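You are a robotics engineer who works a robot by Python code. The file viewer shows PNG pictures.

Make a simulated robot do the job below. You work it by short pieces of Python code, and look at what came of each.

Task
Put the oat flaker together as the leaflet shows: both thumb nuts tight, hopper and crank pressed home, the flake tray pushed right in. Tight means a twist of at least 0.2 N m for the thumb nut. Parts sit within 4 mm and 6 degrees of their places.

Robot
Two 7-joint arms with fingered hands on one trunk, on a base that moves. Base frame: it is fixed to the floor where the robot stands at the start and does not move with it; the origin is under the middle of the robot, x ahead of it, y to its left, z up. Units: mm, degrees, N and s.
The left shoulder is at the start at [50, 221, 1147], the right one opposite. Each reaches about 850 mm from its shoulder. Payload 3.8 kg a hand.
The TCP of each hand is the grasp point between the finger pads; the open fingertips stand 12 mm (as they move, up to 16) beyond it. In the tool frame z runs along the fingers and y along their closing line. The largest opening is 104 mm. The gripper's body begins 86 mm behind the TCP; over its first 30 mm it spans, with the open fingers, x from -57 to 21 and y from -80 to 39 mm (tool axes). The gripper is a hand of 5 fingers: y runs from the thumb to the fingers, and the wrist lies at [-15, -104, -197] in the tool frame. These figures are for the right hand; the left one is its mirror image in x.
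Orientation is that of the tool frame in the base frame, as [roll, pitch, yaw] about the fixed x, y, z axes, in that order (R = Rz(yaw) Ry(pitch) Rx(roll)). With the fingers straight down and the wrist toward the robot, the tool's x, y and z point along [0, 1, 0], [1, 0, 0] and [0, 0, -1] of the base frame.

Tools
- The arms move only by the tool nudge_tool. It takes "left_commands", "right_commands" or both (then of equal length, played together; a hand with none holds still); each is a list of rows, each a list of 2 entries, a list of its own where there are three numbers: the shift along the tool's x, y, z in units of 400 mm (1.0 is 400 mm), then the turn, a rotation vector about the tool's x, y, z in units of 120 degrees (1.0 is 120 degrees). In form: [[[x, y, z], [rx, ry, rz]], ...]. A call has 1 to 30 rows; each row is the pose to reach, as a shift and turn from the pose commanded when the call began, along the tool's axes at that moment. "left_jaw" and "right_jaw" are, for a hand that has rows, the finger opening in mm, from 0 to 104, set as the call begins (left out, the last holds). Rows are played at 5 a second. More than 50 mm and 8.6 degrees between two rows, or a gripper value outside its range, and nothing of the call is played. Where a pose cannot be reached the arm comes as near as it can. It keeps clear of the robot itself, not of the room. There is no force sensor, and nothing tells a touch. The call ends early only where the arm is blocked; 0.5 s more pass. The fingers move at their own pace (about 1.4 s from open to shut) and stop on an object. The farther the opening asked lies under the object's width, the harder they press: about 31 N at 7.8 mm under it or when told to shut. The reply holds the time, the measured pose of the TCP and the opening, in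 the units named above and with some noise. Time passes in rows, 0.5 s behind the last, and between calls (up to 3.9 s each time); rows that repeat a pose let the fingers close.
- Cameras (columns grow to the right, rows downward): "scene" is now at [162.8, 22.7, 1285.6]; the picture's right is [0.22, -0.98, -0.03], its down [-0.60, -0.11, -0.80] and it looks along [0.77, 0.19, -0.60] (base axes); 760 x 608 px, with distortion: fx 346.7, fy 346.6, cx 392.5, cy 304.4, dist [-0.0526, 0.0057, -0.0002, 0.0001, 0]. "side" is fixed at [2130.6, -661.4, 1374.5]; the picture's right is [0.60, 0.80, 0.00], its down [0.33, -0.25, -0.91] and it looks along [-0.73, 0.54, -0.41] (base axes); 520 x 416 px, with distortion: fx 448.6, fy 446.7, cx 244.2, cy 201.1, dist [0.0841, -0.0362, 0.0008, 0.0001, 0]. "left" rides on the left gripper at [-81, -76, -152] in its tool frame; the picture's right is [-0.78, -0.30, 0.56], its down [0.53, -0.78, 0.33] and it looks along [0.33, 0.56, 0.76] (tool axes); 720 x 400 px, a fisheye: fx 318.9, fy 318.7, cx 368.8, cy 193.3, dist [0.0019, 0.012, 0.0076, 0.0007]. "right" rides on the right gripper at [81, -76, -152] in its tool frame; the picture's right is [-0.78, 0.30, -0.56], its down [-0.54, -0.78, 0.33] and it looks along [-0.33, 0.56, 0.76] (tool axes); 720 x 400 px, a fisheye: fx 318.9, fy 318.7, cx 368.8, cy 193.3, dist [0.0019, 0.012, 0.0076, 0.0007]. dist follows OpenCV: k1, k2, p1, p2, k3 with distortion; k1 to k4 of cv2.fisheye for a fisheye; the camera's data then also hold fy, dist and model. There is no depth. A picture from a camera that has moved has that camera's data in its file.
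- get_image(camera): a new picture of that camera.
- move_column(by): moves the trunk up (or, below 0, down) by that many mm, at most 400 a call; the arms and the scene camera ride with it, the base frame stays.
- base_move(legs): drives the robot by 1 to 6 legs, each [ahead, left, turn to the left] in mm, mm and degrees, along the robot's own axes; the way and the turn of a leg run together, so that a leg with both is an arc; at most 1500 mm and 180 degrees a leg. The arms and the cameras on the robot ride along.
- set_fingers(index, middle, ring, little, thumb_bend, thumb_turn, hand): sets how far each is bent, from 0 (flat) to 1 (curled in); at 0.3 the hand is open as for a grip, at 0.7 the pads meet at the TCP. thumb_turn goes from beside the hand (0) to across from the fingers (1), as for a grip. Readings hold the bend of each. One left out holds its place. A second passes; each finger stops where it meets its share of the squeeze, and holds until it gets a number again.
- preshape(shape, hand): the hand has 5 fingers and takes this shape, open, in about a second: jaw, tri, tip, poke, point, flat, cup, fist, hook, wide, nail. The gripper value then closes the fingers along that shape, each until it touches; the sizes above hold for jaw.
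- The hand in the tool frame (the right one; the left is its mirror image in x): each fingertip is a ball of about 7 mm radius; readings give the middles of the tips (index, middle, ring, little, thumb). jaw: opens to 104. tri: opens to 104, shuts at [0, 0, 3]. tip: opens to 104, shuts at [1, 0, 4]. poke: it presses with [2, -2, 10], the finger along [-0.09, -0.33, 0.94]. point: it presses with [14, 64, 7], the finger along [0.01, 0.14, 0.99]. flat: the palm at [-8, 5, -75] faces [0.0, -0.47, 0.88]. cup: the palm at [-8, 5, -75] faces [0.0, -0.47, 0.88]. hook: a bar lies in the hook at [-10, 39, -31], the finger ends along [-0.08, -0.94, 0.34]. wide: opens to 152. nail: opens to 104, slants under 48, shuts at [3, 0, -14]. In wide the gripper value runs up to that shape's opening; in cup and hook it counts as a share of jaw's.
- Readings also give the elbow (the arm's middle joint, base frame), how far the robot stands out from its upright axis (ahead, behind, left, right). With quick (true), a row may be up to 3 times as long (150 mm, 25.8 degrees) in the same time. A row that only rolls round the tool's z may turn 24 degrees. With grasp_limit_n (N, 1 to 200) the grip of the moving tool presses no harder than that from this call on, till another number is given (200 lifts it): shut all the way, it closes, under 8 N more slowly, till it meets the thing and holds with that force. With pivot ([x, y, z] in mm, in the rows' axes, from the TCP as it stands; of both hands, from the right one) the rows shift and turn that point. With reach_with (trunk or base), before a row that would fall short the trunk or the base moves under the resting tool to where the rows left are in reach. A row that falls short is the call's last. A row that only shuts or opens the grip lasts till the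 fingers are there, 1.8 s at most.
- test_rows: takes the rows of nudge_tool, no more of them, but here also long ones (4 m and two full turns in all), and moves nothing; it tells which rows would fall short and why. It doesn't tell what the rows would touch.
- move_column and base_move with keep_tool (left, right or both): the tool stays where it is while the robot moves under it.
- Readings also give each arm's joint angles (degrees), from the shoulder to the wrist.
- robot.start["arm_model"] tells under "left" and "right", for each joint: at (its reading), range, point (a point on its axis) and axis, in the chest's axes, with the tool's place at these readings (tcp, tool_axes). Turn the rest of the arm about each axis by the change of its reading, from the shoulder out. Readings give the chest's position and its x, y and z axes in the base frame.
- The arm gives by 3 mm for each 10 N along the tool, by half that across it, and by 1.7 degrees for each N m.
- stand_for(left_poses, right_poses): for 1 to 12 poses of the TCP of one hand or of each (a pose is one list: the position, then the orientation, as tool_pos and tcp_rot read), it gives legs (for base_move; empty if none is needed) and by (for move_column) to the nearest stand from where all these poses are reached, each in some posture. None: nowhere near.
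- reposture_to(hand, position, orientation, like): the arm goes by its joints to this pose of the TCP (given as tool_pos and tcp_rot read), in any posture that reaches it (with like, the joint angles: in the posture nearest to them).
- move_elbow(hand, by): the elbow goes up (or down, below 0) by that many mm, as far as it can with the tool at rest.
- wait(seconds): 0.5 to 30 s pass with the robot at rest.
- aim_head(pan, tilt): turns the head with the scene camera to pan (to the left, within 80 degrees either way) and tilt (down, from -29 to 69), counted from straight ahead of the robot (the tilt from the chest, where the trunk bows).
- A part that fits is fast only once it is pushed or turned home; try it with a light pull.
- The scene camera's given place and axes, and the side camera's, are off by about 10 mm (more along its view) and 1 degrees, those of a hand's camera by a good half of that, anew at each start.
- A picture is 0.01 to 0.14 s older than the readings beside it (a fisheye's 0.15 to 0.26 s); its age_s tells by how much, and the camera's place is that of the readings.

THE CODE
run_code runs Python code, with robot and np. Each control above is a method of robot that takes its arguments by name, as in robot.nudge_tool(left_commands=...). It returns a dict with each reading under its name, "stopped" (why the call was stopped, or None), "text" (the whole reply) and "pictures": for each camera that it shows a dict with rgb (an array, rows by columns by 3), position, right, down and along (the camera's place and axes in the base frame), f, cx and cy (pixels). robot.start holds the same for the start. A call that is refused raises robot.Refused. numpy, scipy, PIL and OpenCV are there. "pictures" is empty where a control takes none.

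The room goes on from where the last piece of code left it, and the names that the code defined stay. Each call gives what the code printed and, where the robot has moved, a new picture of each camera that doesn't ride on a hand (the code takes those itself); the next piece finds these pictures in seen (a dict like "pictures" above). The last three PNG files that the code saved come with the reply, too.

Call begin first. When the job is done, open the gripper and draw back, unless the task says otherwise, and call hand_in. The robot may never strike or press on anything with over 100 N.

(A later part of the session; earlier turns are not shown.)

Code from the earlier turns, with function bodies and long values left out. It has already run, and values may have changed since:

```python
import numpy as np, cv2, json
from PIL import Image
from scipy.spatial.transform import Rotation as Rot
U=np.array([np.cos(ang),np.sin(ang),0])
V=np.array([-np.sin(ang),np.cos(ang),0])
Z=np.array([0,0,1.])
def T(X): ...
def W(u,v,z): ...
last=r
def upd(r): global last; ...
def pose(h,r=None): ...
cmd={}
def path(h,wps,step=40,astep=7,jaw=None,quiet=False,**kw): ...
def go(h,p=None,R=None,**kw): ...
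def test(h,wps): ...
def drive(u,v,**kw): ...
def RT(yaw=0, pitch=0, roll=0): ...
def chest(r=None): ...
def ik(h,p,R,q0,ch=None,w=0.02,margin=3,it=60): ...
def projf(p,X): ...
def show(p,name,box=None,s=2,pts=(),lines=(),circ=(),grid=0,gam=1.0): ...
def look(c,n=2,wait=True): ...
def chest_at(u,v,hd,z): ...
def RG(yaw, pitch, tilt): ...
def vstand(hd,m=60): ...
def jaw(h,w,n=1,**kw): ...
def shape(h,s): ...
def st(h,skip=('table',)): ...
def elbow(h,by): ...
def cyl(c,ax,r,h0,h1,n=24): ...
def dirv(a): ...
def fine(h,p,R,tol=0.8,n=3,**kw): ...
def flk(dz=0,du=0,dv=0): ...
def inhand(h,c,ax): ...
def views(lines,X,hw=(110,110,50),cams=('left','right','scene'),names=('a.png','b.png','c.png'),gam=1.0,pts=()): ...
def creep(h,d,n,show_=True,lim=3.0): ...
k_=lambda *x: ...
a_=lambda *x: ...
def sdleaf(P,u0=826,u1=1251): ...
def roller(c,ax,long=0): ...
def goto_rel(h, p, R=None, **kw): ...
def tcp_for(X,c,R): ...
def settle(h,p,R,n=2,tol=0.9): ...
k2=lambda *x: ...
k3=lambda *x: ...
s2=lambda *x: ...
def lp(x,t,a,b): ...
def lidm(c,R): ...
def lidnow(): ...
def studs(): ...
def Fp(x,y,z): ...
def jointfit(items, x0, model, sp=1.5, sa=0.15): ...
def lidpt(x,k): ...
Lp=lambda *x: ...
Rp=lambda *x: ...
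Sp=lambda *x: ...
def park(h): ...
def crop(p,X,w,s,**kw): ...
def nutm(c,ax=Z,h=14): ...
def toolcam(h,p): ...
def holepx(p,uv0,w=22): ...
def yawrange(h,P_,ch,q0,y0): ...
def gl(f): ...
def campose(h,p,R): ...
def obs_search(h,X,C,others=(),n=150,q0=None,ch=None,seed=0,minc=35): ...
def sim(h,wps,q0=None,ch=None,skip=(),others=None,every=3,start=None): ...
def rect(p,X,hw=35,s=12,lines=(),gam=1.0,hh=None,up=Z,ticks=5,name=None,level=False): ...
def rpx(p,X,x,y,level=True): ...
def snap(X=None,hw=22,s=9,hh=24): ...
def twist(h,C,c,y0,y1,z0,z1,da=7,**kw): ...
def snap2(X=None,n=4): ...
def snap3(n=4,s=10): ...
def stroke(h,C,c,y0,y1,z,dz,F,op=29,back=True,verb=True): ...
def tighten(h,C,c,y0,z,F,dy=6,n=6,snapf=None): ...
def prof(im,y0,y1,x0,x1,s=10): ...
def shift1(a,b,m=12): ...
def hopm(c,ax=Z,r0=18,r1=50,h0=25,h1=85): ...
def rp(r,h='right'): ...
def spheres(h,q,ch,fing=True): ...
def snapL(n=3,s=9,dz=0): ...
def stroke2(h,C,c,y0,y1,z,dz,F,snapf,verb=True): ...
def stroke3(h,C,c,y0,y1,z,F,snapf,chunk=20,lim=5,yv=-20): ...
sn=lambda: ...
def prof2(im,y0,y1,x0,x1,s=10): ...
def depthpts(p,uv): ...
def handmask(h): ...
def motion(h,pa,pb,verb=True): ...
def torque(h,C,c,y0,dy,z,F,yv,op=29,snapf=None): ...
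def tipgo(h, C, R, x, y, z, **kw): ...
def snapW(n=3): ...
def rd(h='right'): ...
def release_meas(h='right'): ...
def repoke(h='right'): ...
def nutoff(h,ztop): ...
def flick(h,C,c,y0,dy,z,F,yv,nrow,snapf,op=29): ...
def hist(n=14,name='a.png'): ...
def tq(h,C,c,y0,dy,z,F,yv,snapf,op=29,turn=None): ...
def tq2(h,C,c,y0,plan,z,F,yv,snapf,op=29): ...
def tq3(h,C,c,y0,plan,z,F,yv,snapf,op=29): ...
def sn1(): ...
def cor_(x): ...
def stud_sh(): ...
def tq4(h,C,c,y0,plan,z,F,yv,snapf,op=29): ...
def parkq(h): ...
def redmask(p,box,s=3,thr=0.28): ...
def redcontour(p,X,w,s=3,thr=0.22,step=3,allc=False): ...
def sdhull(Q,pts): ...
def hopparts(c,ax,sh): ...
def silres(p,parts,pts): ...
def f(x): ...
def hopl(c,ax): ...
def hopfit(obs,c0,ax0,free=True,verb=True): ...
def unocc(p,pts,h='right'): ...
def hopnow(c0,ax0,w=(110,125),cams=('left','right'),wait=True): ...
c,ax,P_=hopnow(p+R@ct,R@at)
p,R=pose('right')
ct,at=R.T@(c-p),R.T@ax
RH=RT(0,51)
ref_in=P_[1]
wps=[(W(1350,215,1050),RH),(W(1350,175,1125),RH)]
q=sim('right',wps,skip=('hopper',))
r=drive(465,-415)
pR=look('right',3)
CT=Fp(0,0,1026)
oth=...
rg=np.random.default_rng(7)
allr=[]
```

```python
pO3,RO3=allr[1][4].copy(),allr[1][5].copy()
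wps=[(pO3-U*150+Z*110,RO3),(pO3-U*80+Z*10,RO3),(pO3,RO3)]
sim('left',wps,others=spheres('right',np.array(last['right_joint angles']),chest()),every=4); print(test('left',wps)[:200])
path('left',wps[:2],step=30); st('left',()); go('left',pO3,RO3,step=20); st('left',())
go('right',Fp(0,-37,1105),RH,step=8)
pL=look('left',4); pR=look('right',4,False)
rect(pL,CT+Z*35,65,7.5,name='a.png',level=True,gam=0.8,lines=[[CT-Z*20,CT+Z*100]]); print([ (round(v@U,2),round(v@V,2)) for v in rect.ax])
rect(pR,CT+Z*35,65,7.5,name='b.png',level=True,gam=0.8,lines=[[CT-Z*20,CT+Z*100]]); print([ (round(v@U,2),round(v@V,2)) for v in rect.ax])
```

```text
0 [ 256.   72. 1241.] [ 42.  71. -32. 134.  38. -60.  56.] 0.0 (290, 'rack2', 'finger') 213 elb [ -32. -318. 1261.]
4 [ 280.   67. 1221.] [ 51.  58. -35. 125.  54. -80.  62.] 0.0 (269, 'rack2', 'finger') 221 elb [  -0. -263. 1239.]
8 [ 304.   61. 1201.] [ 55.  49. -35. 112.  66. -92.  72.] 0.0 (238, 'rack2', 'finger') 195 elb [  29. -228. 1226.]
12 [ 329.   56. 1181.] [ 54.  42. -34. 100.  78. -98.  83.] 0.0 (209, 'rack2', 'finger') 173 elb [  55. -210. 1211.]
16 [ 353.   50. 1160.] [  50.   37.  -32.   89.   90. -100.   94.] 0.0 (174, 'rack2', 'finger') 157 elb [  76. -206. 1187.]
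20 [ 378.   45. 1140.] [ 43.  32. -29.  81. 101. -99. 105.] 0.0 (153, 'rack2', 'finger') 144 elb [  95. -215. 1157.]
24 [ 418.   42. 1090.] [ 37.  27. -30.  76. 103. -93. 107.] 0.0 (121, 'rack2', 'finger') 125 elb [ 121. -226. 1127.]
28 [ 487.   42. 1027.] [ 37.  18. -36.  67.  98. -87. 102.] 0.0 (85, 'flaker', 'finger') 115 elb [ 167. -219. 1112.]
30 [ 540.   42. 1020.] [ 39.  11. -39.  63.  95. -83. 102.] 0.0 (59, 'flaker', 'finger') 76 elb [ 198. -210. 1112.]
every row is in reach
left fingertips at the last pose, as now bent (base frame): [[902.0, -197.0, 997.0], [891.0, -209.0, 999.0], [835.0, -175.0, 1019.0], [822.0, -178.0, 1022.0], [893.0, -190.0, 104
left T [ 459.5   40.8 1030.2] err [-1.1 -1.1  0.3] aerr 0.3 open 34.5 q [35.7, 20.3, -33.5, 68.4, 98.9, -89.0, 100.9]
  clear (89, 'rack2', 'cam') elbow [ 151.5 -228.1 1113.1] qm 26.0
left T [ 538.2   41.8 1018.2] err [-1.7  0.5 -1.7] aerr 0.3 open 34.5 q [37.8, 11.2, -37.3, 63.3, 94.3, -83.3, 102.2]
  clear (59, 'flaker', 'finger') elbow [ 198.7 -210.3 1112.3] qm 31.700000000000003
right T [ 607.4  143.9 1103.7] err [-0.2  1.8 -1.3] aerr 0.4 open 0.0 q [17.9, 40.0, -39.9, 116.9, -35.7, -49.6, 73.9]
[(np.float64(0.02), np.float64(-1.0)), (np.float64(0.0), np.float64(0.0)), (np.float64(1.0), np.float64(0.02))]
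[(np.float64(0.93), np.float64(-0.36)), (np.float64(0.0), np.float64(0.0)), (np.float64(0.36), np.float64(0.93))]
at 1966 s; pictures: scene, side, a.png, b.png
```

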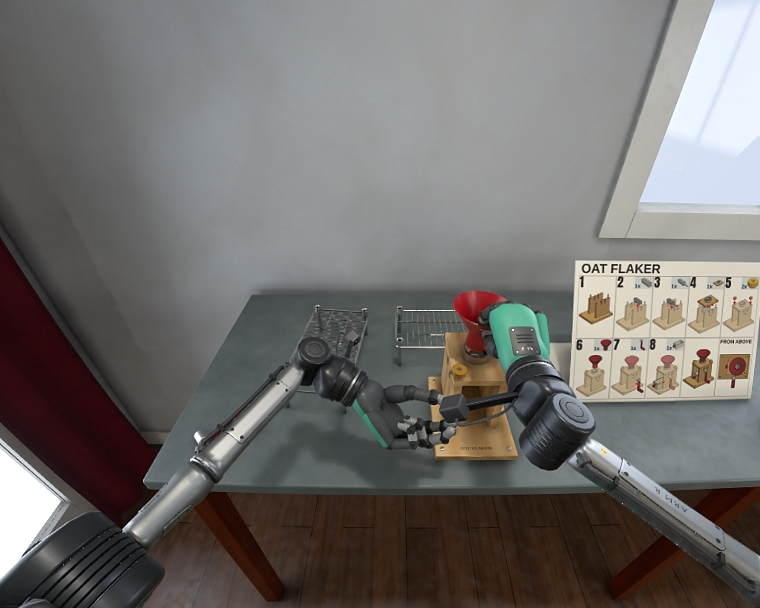

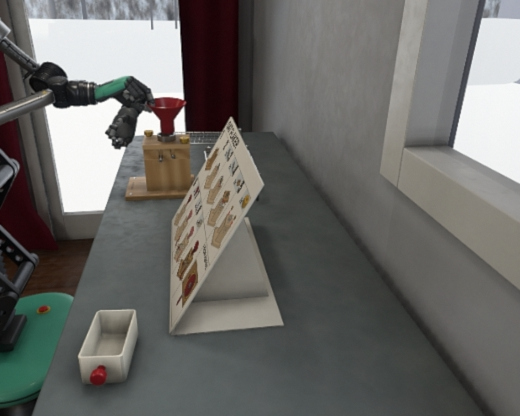

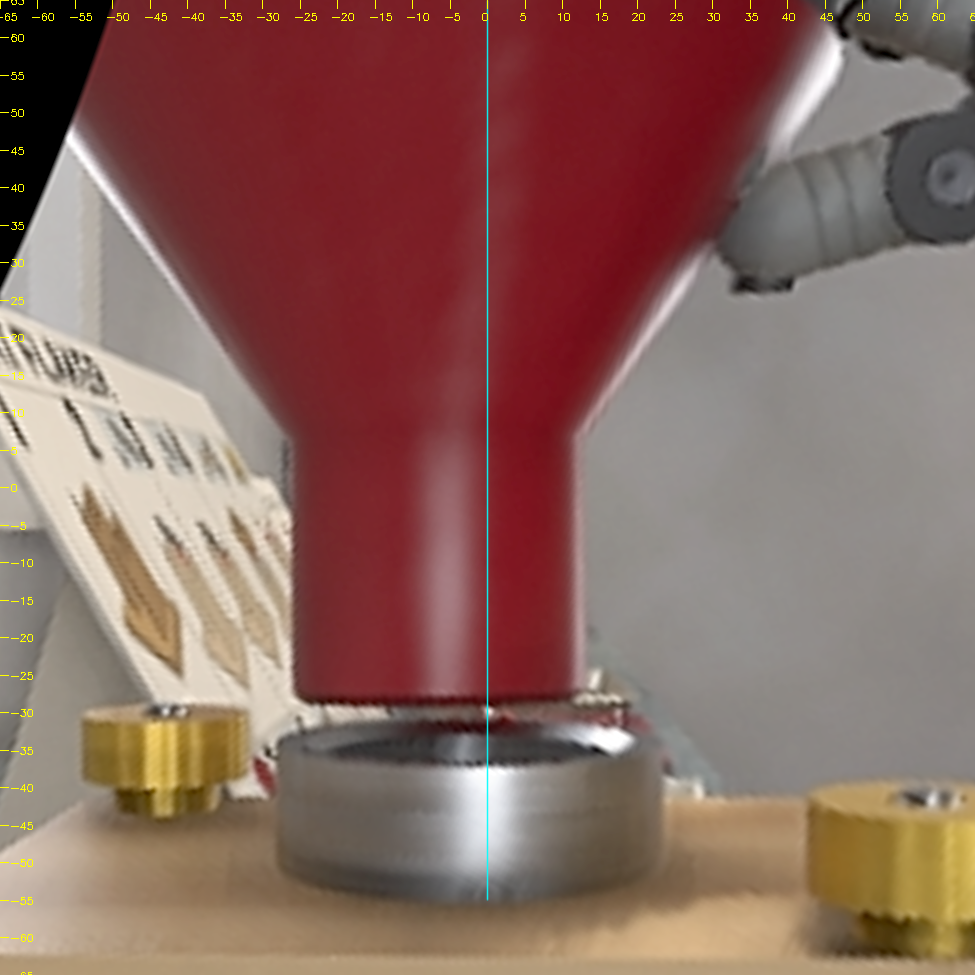

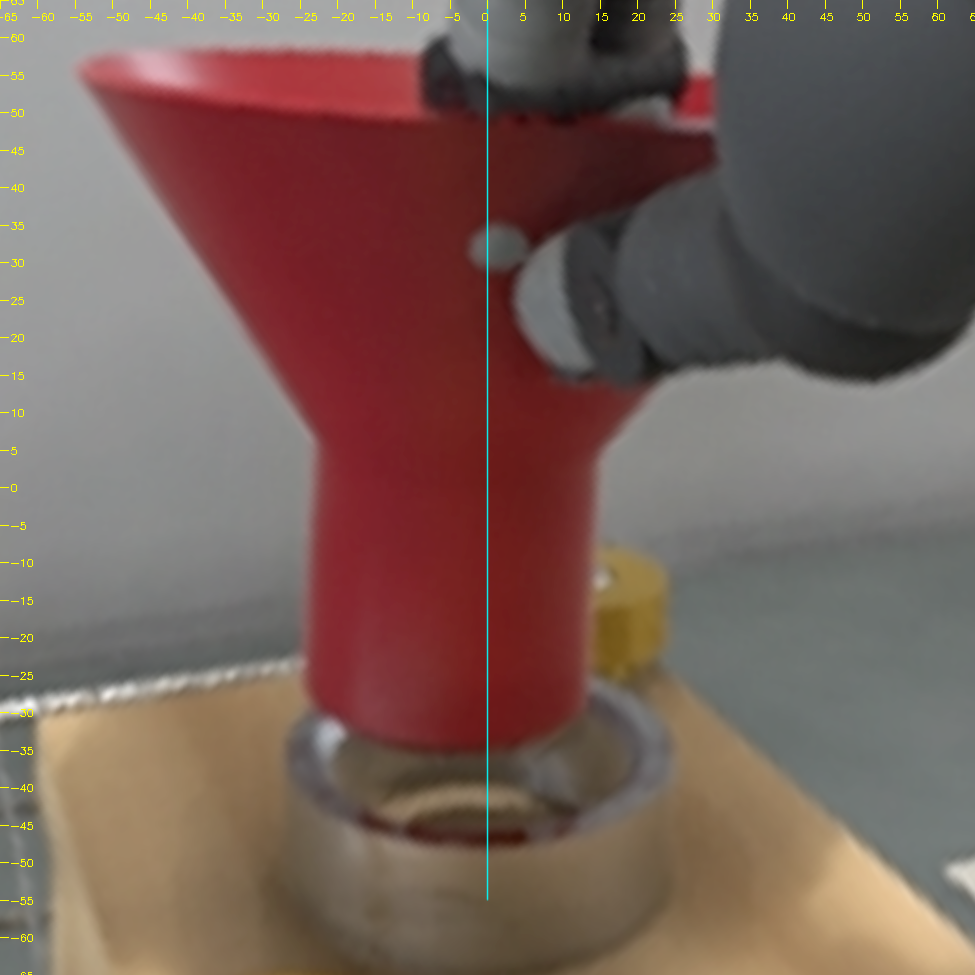

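```python
def rotabout(h,X,rv,shift=np.zeros(3),**kw):
    Rm=Rot.from_rotvec(np.radians(rv)).as_matrix(); p,R=cmd[h]; return go(h,X+Rm@(p-X)+shift,Rm@R,**kw)
foot=Fp(-3.4,4,1032)
rotabout('right',foot,-3.0*V,3.4*U-4.0*V-2*Z,step=3,astep=2)
def two(X,hw=45,s=10.5,hh=40,names=('a.png','b.png')):
    global pL,pR
    pL=look('left',3); pR=look('right',3,False)
    a=rect(pL,X,hw,s,hh=hh,level=True,gam=0.8); b=rect(pR,X,hw,s,hh=hh,level=True,gam=0.8)
    Image.fromarray(a).save(names[0]); Image.fromarray(b).save(names[1])
two(CT+Z*15)
```

```text
right T [ 608.4  138.4 1102.1] err [ 0.4 -0.2 -1. ] aerr 0.2 open 0.0 q [17.7, 40.2, -40.7, 117.8, -36.7, -51.0, 71.9]
at 1968 s; pictures: scene, side, a.png, b.png
```

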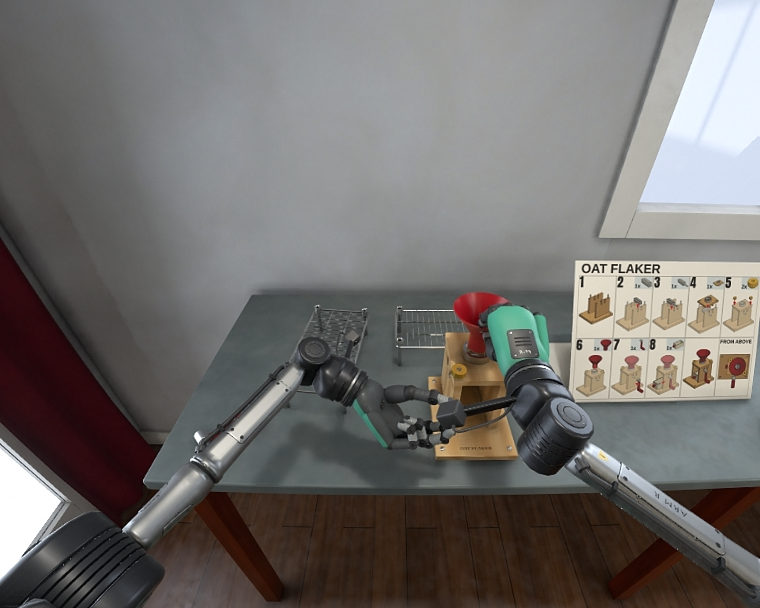

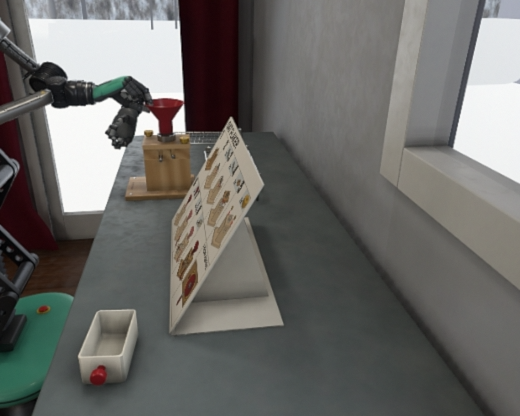

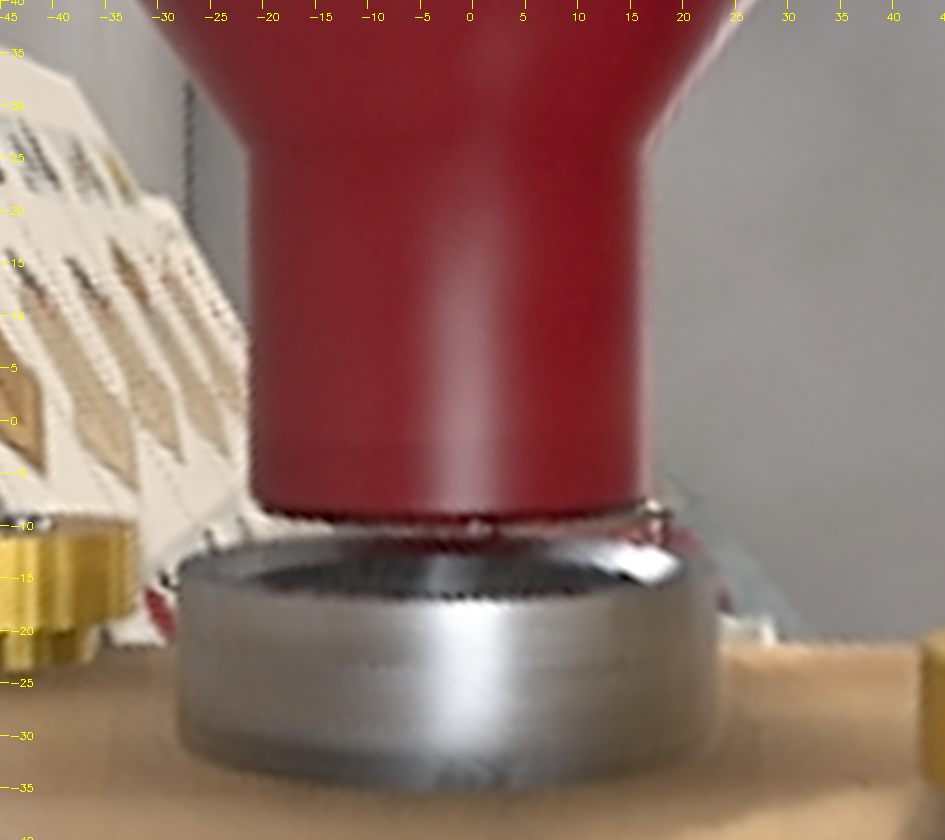

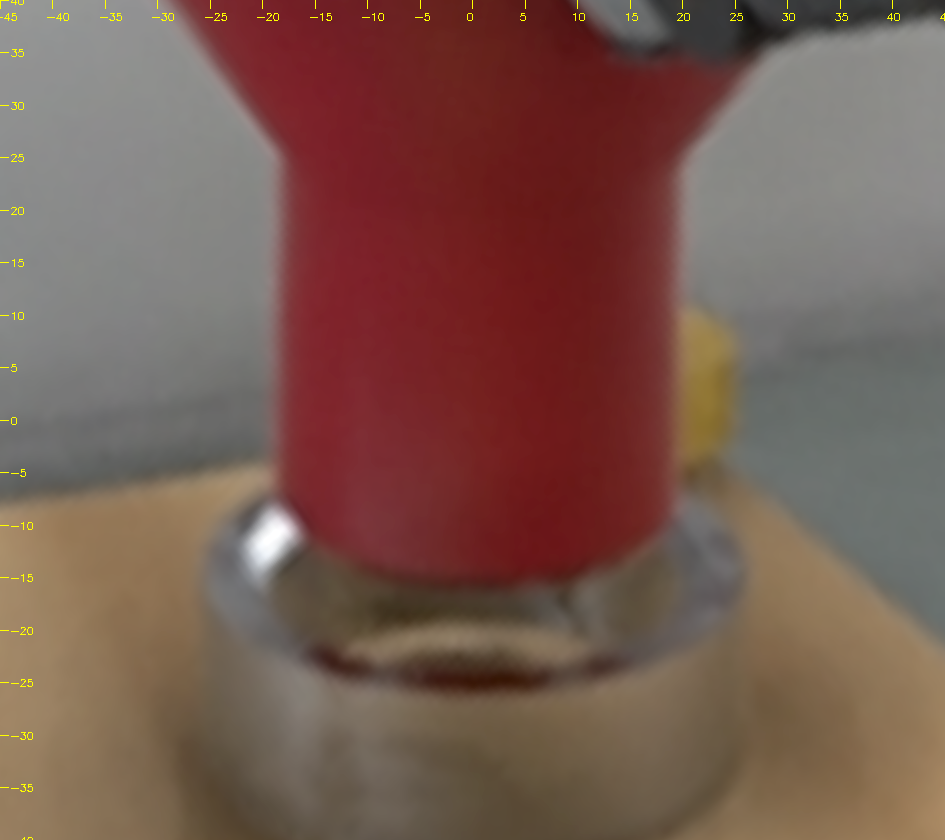

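```python
pLf=pL
def snH(n=2,s=5.5):
    p=dict(pLf); p['rgb']=look('left',n)['rgb']; return rect(p,CT+Z*15+2.3*V,36,s,hh=40,level=True,gam=0.8)
ims=[]
for dz in (6,4,4,3):
    go('right',cmd['right'][0]-dz*Z,None,step=2); ims.append(snH())
Image.fromarray(np.hstack(ims)).save('a.png')
pR=look('right',3,False); rect(pR,CT+Z*30,60,7,name='b.png',level=True,gam=0.8);
```

```text
right T [ 608.1  139.6 1096.9] err [ 0.7  1.  -0.2] aerr 0.3 open 0.0 q [17.3, 39.8, -40.8, 117.0, -37.9, -50.4, 72.7]
right T [ 605.8  138.4 1094. ] err [-1.9  1.1  0.9] aerr 0.3 open 0.0 q [17.0, 39.5, -40.8, 116.5, -38.7, -50.1, 73.2]
right T [ 606.2  137.2 1090.8] err [-2.1 -0.2  1.7] aerr 0.5 open 0.0 q [16.4, 39.5, -40.8, 116.3, -39.6, -49.7, 73.9]
right T [ 605.9  135.4 1090.2] err [-3.2 -1.6  4.1] aerr 0.5 open 0.0 q [16.1, 39.4, -40.8, 116.2, -40.1, -49.5, 74.2]
at 1973 s; pictures: scene, side, a.png, b.png
```

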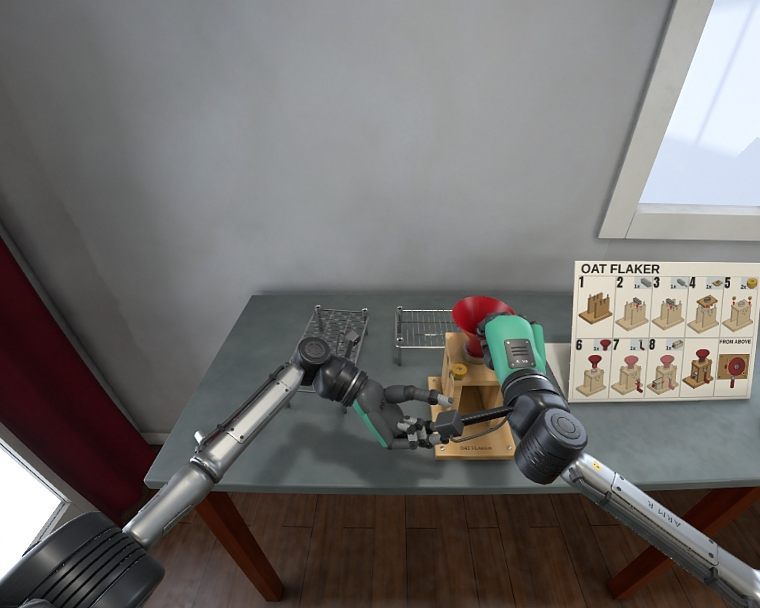

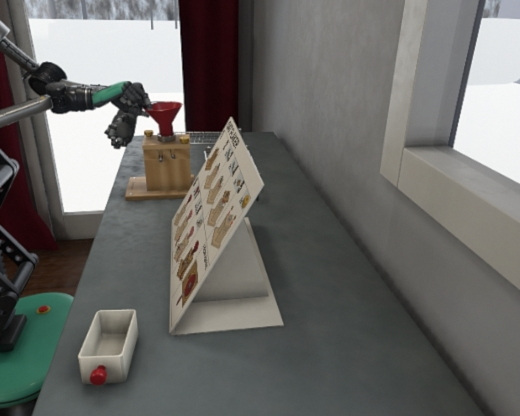

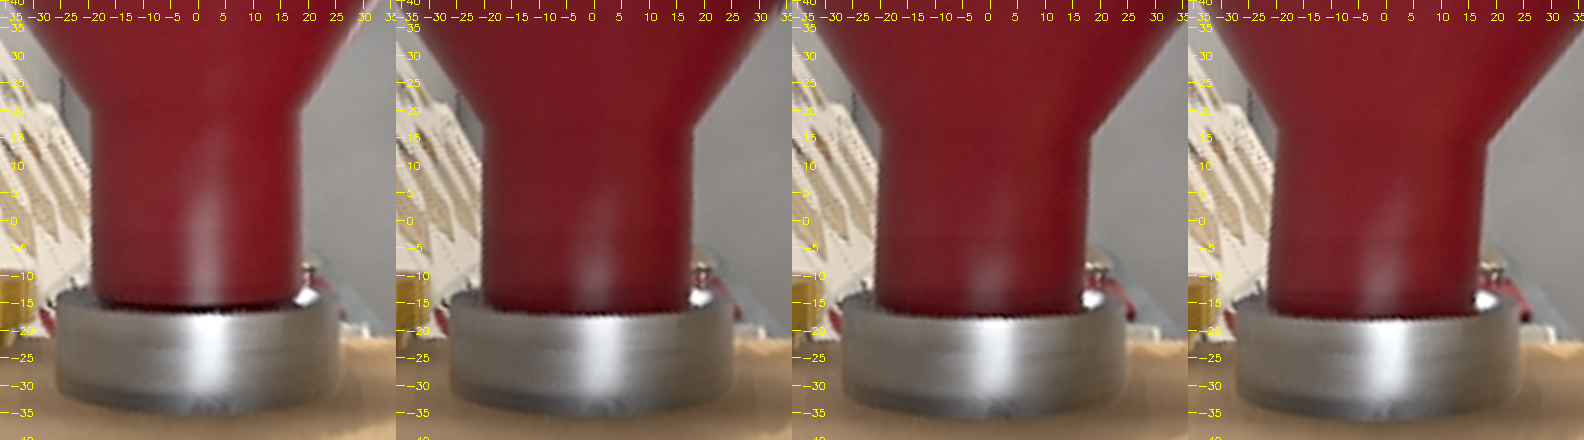

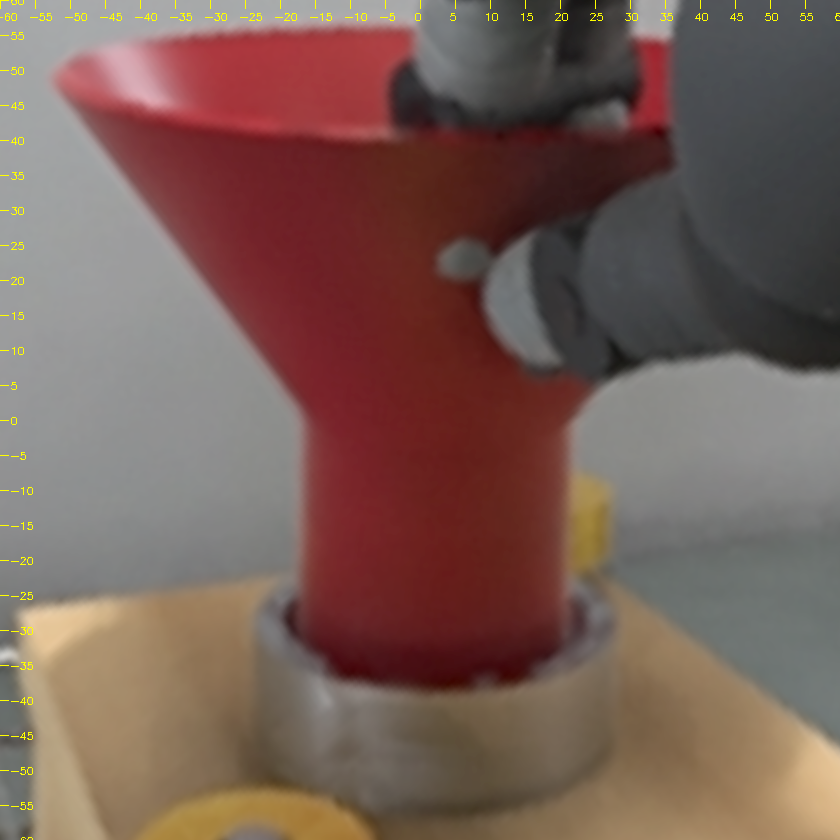

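```python
ims=[]
go('right',cmd['right'][0]+3*Z+2*V,None,step=1.5); ims.append(snH())
go('right',cmd['right'][0]+1.5*V-1.5*Z,None,step=1.5); ims.append(snH())
go('right',cmd['right'][0]+1.5*V-2.5*Z,None,step=1.5); ims.append(snH())
go('right',cmd['right'][0]+0.5*V-2.5*Z,None,step=1.5); ims.append(snH())
Image.fromarray(np.hstack(ims)).save('a.png')
pR=look('right',3,False); rect(pR,CT+Z*30,60,7,name='b.png',level=True,gam=0.8);
```

```text
right T [ 606.5  138.7 1091.4] err [-2.1 -0.8  2.3] aerr 0.5 open 0.0 q [16.6, 39.2, -40.8, 116.0, -39.6, -49.6, 73.7]
right T [ 606.4  139.1 1091.3] err [-2.7 -1.7  3.7] aerr 0.5 open 0.0 q [16.7, 39.1, -40.7, 115.8, -39.7, -49.4, 73.8]
right T [ 606.8  138.8 1092.1] err [-3.3 -3.4  7. ] aerr 0.7 open 0.0 q [16.6, 38.9, -40.8, 115.4, -40.0, -49.2, 74.1]
right T [ 605.2  137.9 1090. ] err [-5.3 -4.   7.4] aerr 0.8 open 0.0 q [16.4, 38.8, -40.7, 115.3, -40.5, -48.9, 74.5]
at 1978 s; pictures: scene, side, a.png, b.png
```

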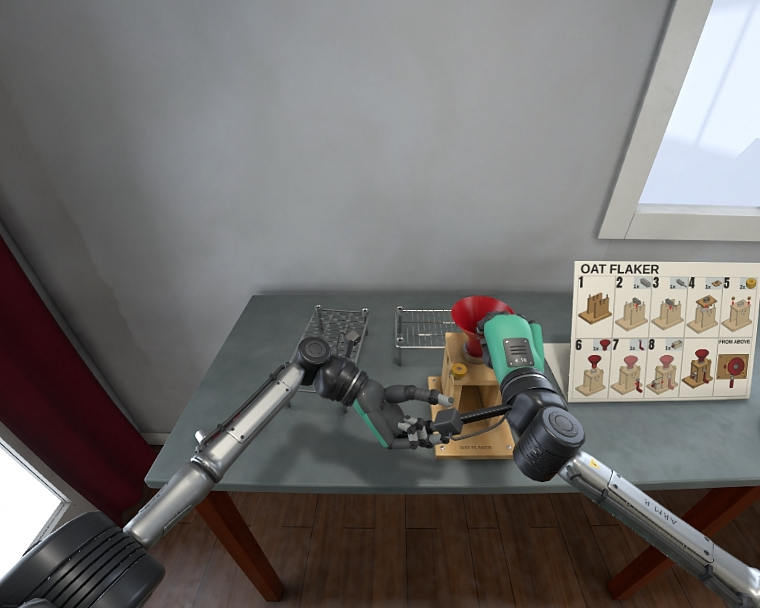

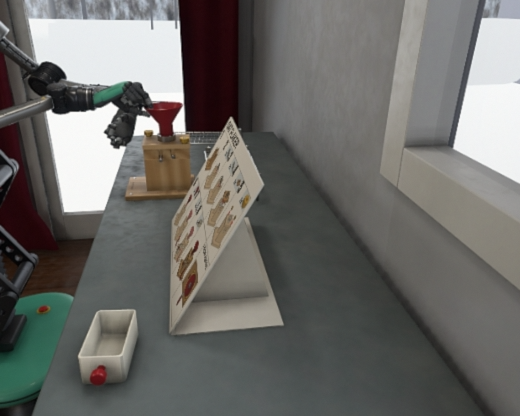

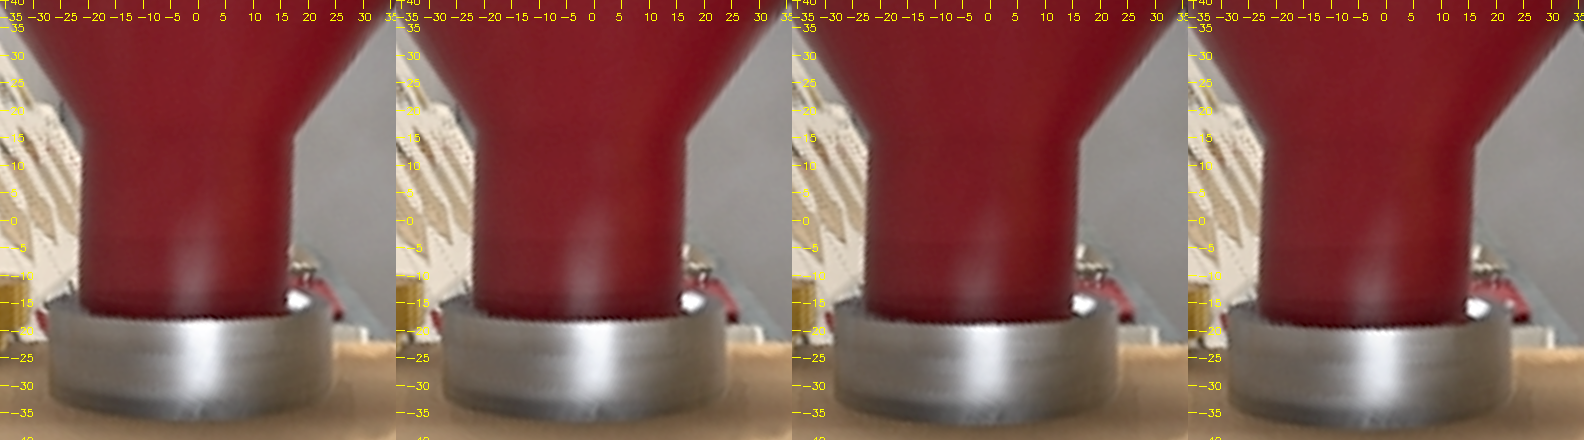

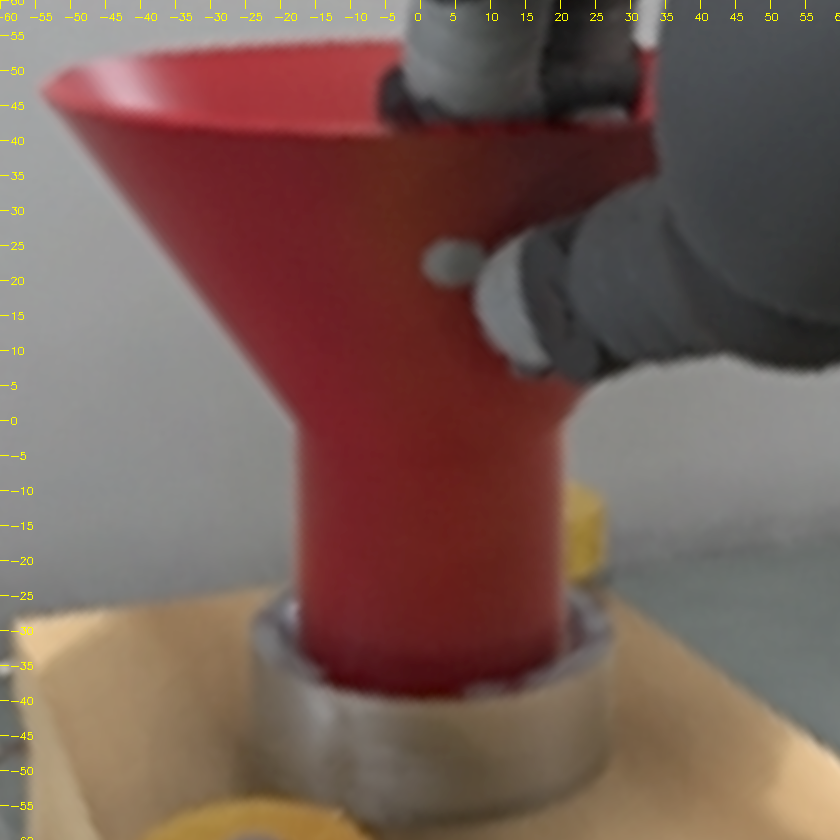

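```python
go('right',cmd['right'][0]+7*Z-5*V-1.5*U,None,step=2); ims=[snH()]
jaw('right',8,3); ims.append(snH()); print(last['right_opening'])
jaw('right',20,4); ims.append(snH(4)); print(last['right_opening'])
Image.fromarray(np.hstack(ims)).save('a.png')
pR=look('right',3,False); rect(pR,CT+Z*30,60,7,name='b.png',level=True,gam=0.8);
```

```text
right T [ 604.9  136.6 1091.5] err [-2.5 -1.3  1.9] aerr 0.4 open 0.0 q [17.3, 39.9, -41.7, 116.3, -39.3, -50.4, 74.3]
7.5
19.8
at 1984 s; pictures: scene, side, a.png, b.png
```

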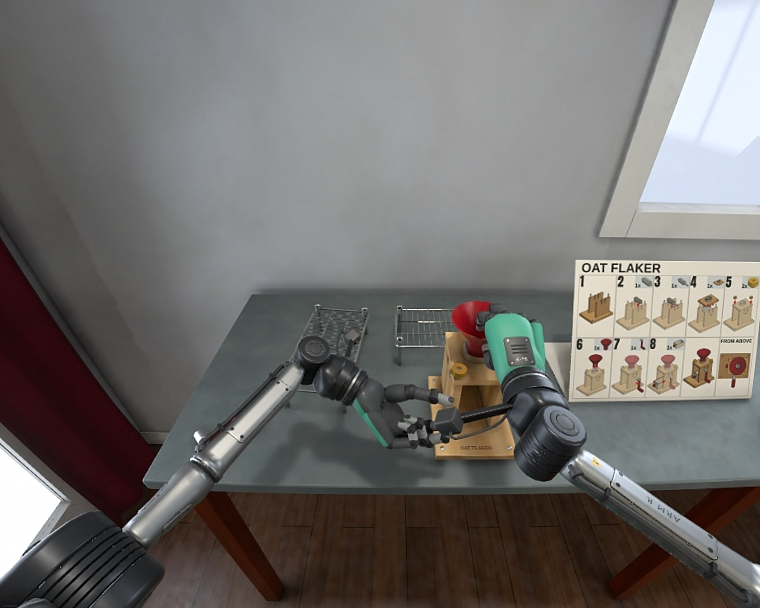

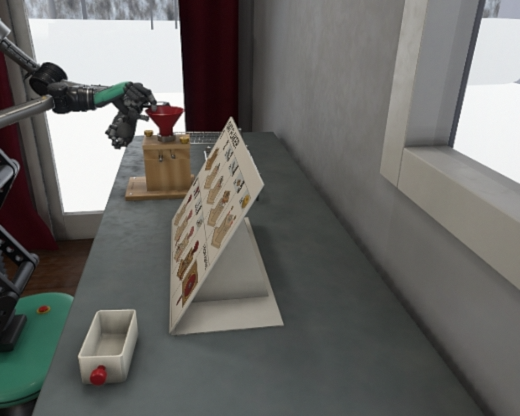

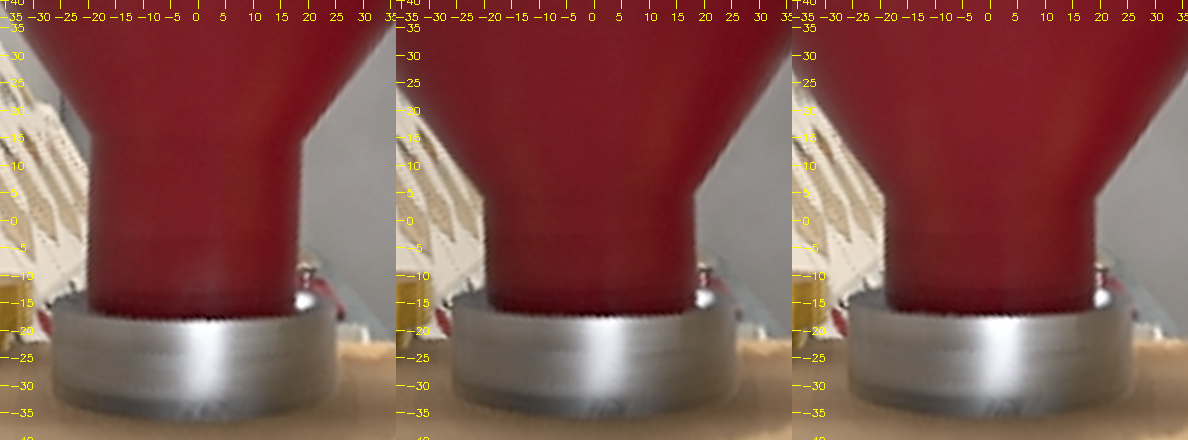

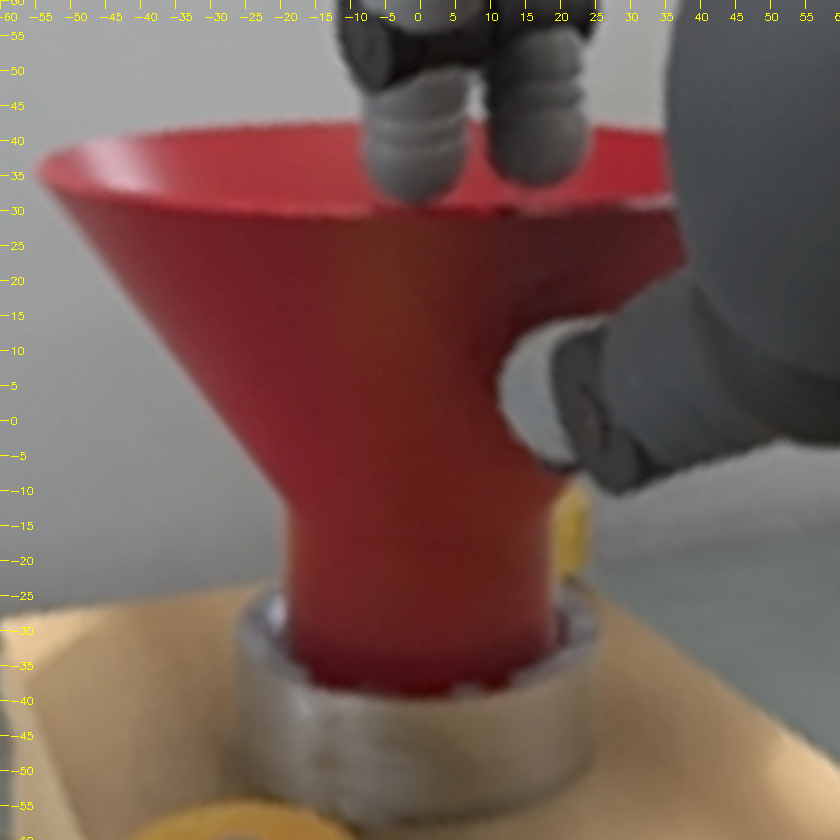

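```python
jaw('right',40,4)
go('right',cmd['right'][0]-cmd['right'][1][:,2]*25-Z*3,None,step=6); go('right',cmd['right'][0]-cmd['right'][1][:,2]*40,None,step=12)
def snH2(n=4):
    p=dict(pLf); p['rgb']=look('left',n)['rgb']; return rect(p,CT+2.3*V,36,12,hh=26,level=True,gam=0.8)
h_before=snH2(); Image.fromarray(h_before).save('a.png')
go('right',Fp(0,-60,1200),RT(0,20),step=20); st('right',())
upd(robot.preshape(shape='fist',hand='right')); upd(robot.wait(seconds=1)); print(last['right_fingertips'])
pS=look('scene',2); Image.fromarray(crop(pS,Fp(0,-40,1150),110,4)).save('b.png')
pR=look('right',3,False); show(pR,'c.png',None,2)
```

```text
right T [ 606.7  121.  1100.6] err [ 1.6  0.8 -1.7] aerr 0.3 open 38.9 q [15.4, 41.7, -41.0, 121.0, -38.4, -52.7, 73.0]
right T [ 603.3   87.9 1125.3] err [-1.1  0.1 -2.1] aerr 0.3 open 38.9 q [12.8, 44.3, -39.8, 129.7, -36.4, -57.7, 69.7]
right T [ 606.9  118.5 1197.2] err [-1.7 -0.1 -2.8] aerr 0.3 open 39.1 q [43.4, 35.1, -32.6, 120.5, 19.3, -88.3, 42.3]
  clear (151, 'flaker', 'finger') elbow [ 835.1 -211.4 1160.8] qm 23.5
[[5.0, -5.1, -57.0], [-9.9, -7.0, -57.5], [-24.7, -9.7, -63.8], [-37.5, -9.6, -66.6], [19.5, 18.1, -20.6]]
[383, 195, 603, 415] 4
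at 1993 s; pictures: scene, side, a.png, b.png, c.png
```

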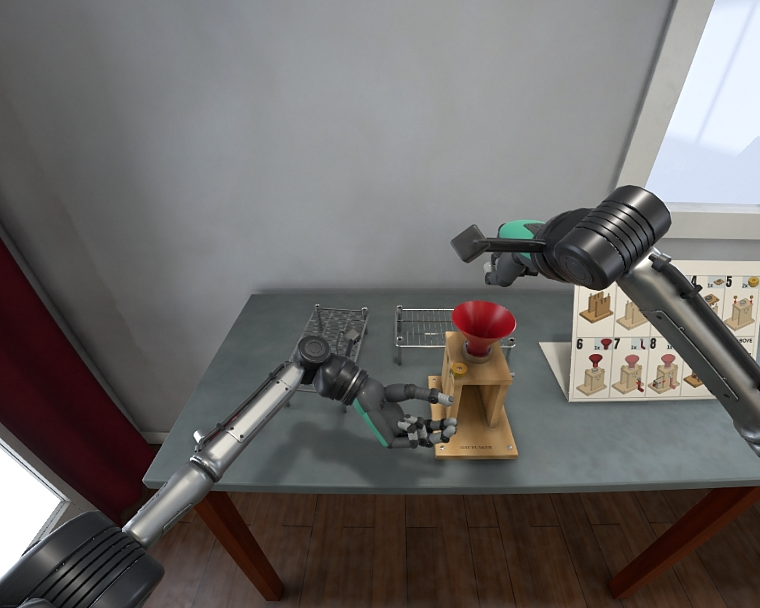

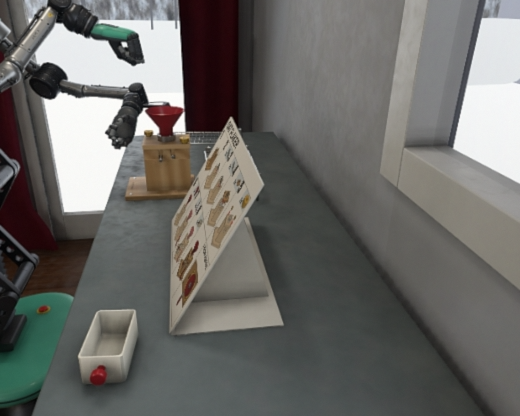

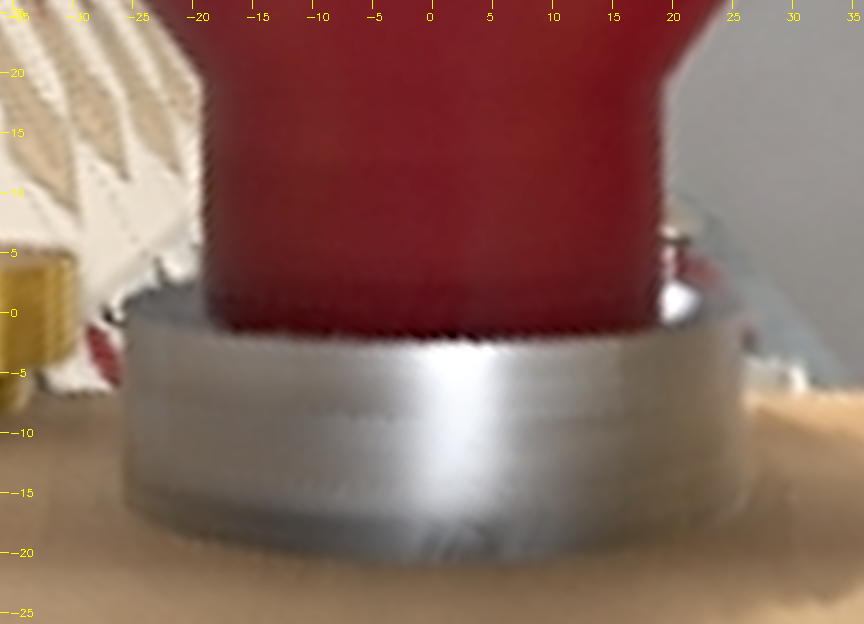

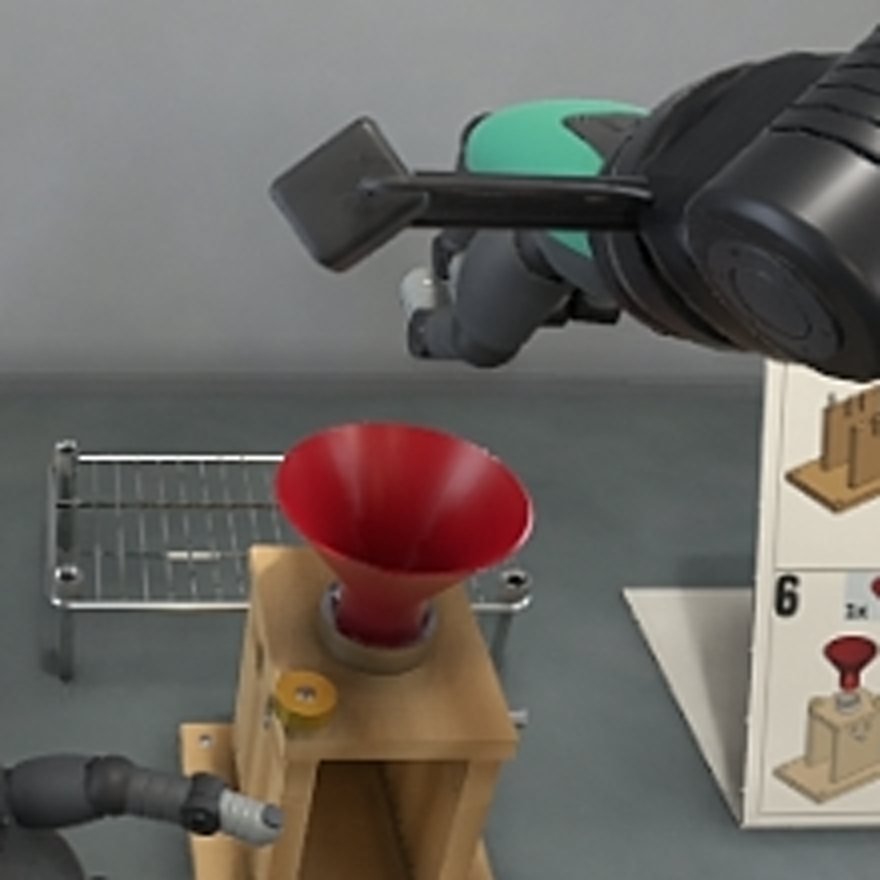

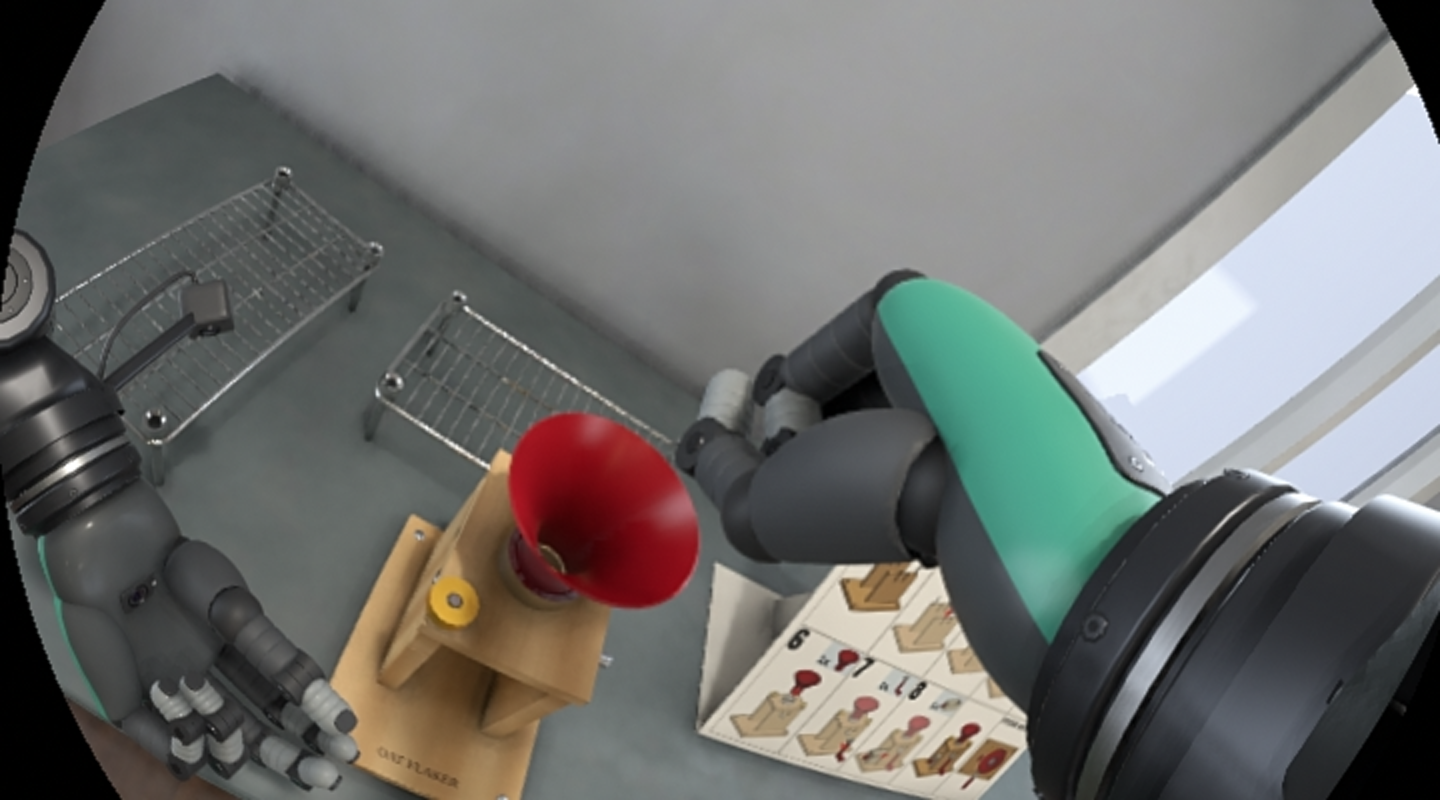

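```python
go('right',Fp(0,-20,1190),RT(0,5),step=20,quiet=True)
upd(robot.preshape(shape='tri',hand='right')); jaw('right',12,8,grasp_limit_n=30); print(last['right_fingertips'])
go('right',Fp(1.5,-0.5,1130),RT(0,0),step=15); go('right',Fp(1.5,-0.5,1080),None,step=10); st('right',('flaker',))
def hop_h(im):
    # height of the cone flanks against the collar's front lip, from one picture
    g=im.astype(float); red=(g[...,0]-np.maximum(g[...,1],g[...,2]))/(g[...,0]+np.maximum(g[...,1],g[...,2])+12)>0.22
    wds=[red[int((26-y)*12)].sum()/12 for y in (22,23,24,25)]
    col=red[:,int(30*12):int(34*12)].mean(1); lip=26-np.where(col>0.5)[0].max()/12
    return round(float(23.5-(np.mean(wds)-38)/2/0.733-lip),2)
print('before',hop_h(h_before),hop_h(snH2()))
pR=look('right',3,False); show(pR,'b.png',(230,130,470,340),4,gam=0.7)
e0=pose('right')[0]-cmd['right'][0]; ims=[]
for i in range(12):
    go('right',cmd['right'][0]-(8 if i==0 else 5 if i==1 else 2.5)*Z,None,step=2.5,quiet=True); im=snH2(2); e=pose('right')[0]-cmd['right'][0]-e0
    print('z',T(cmd['right'][0])[2],'give',np.array([e@U,e@V,e[2]]).round(1),'open',last['right_opening'],'neck',hop_h(im)); ims.append(im)
    if e[2]>7 or last['stopped']: break
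Image.fromarray(np.hstack([h_before,ims[-1]])).save('a.png')
```

```text
[[8.3, 12.8, 4.5], [-9.7, 12.9, 4.3], [-25.6, -7.6, -55.0], [-36.2, -8.5, -62.0], [-0.9, -14.0, 2.6]]
right T [ 608.5  179.3 1129.6] err [-1.   1.  -0.4] aerr 0.2 open 11.5 q [53.0, 24.9, -35.3, 90.8, 28.6, -89.7, 32.3]
right T [ 610.1  180.  1079.5] err [ 0.7  0.8 -0.5] aerr 0.1 open 11.5 q [48.1, 26.0, -37.2, 89.7, 26.7, -83.2, 33.5]
  clear (138, 'rack1', 'finger') elbow [ 791.2 -187.1 1160.4] qm 31.799999999999997
before 21.57 21.55
z 1072.0 give [-0.9  0.2  0.3] open 11.5 neck 21.53
z 1067.0 give [-0.7 -0.3  0.2] open 11.1 neck 22.24
z 1064.5 give [-0.2 -0.   0.8] open 11.6 neck 22.42
z 1062.0 give [-2.9 -1.2  3.3] open 10.5 neck 22.02
z 1059.5 give [-1.8 -1.5  4.7] open 13.4 neck 21.9
z 1057.0 give [-2.1 -3.   7.4] open 11.2 neck 21.92
at 2009 s; pictures: scene, side, b.png, a.png
```

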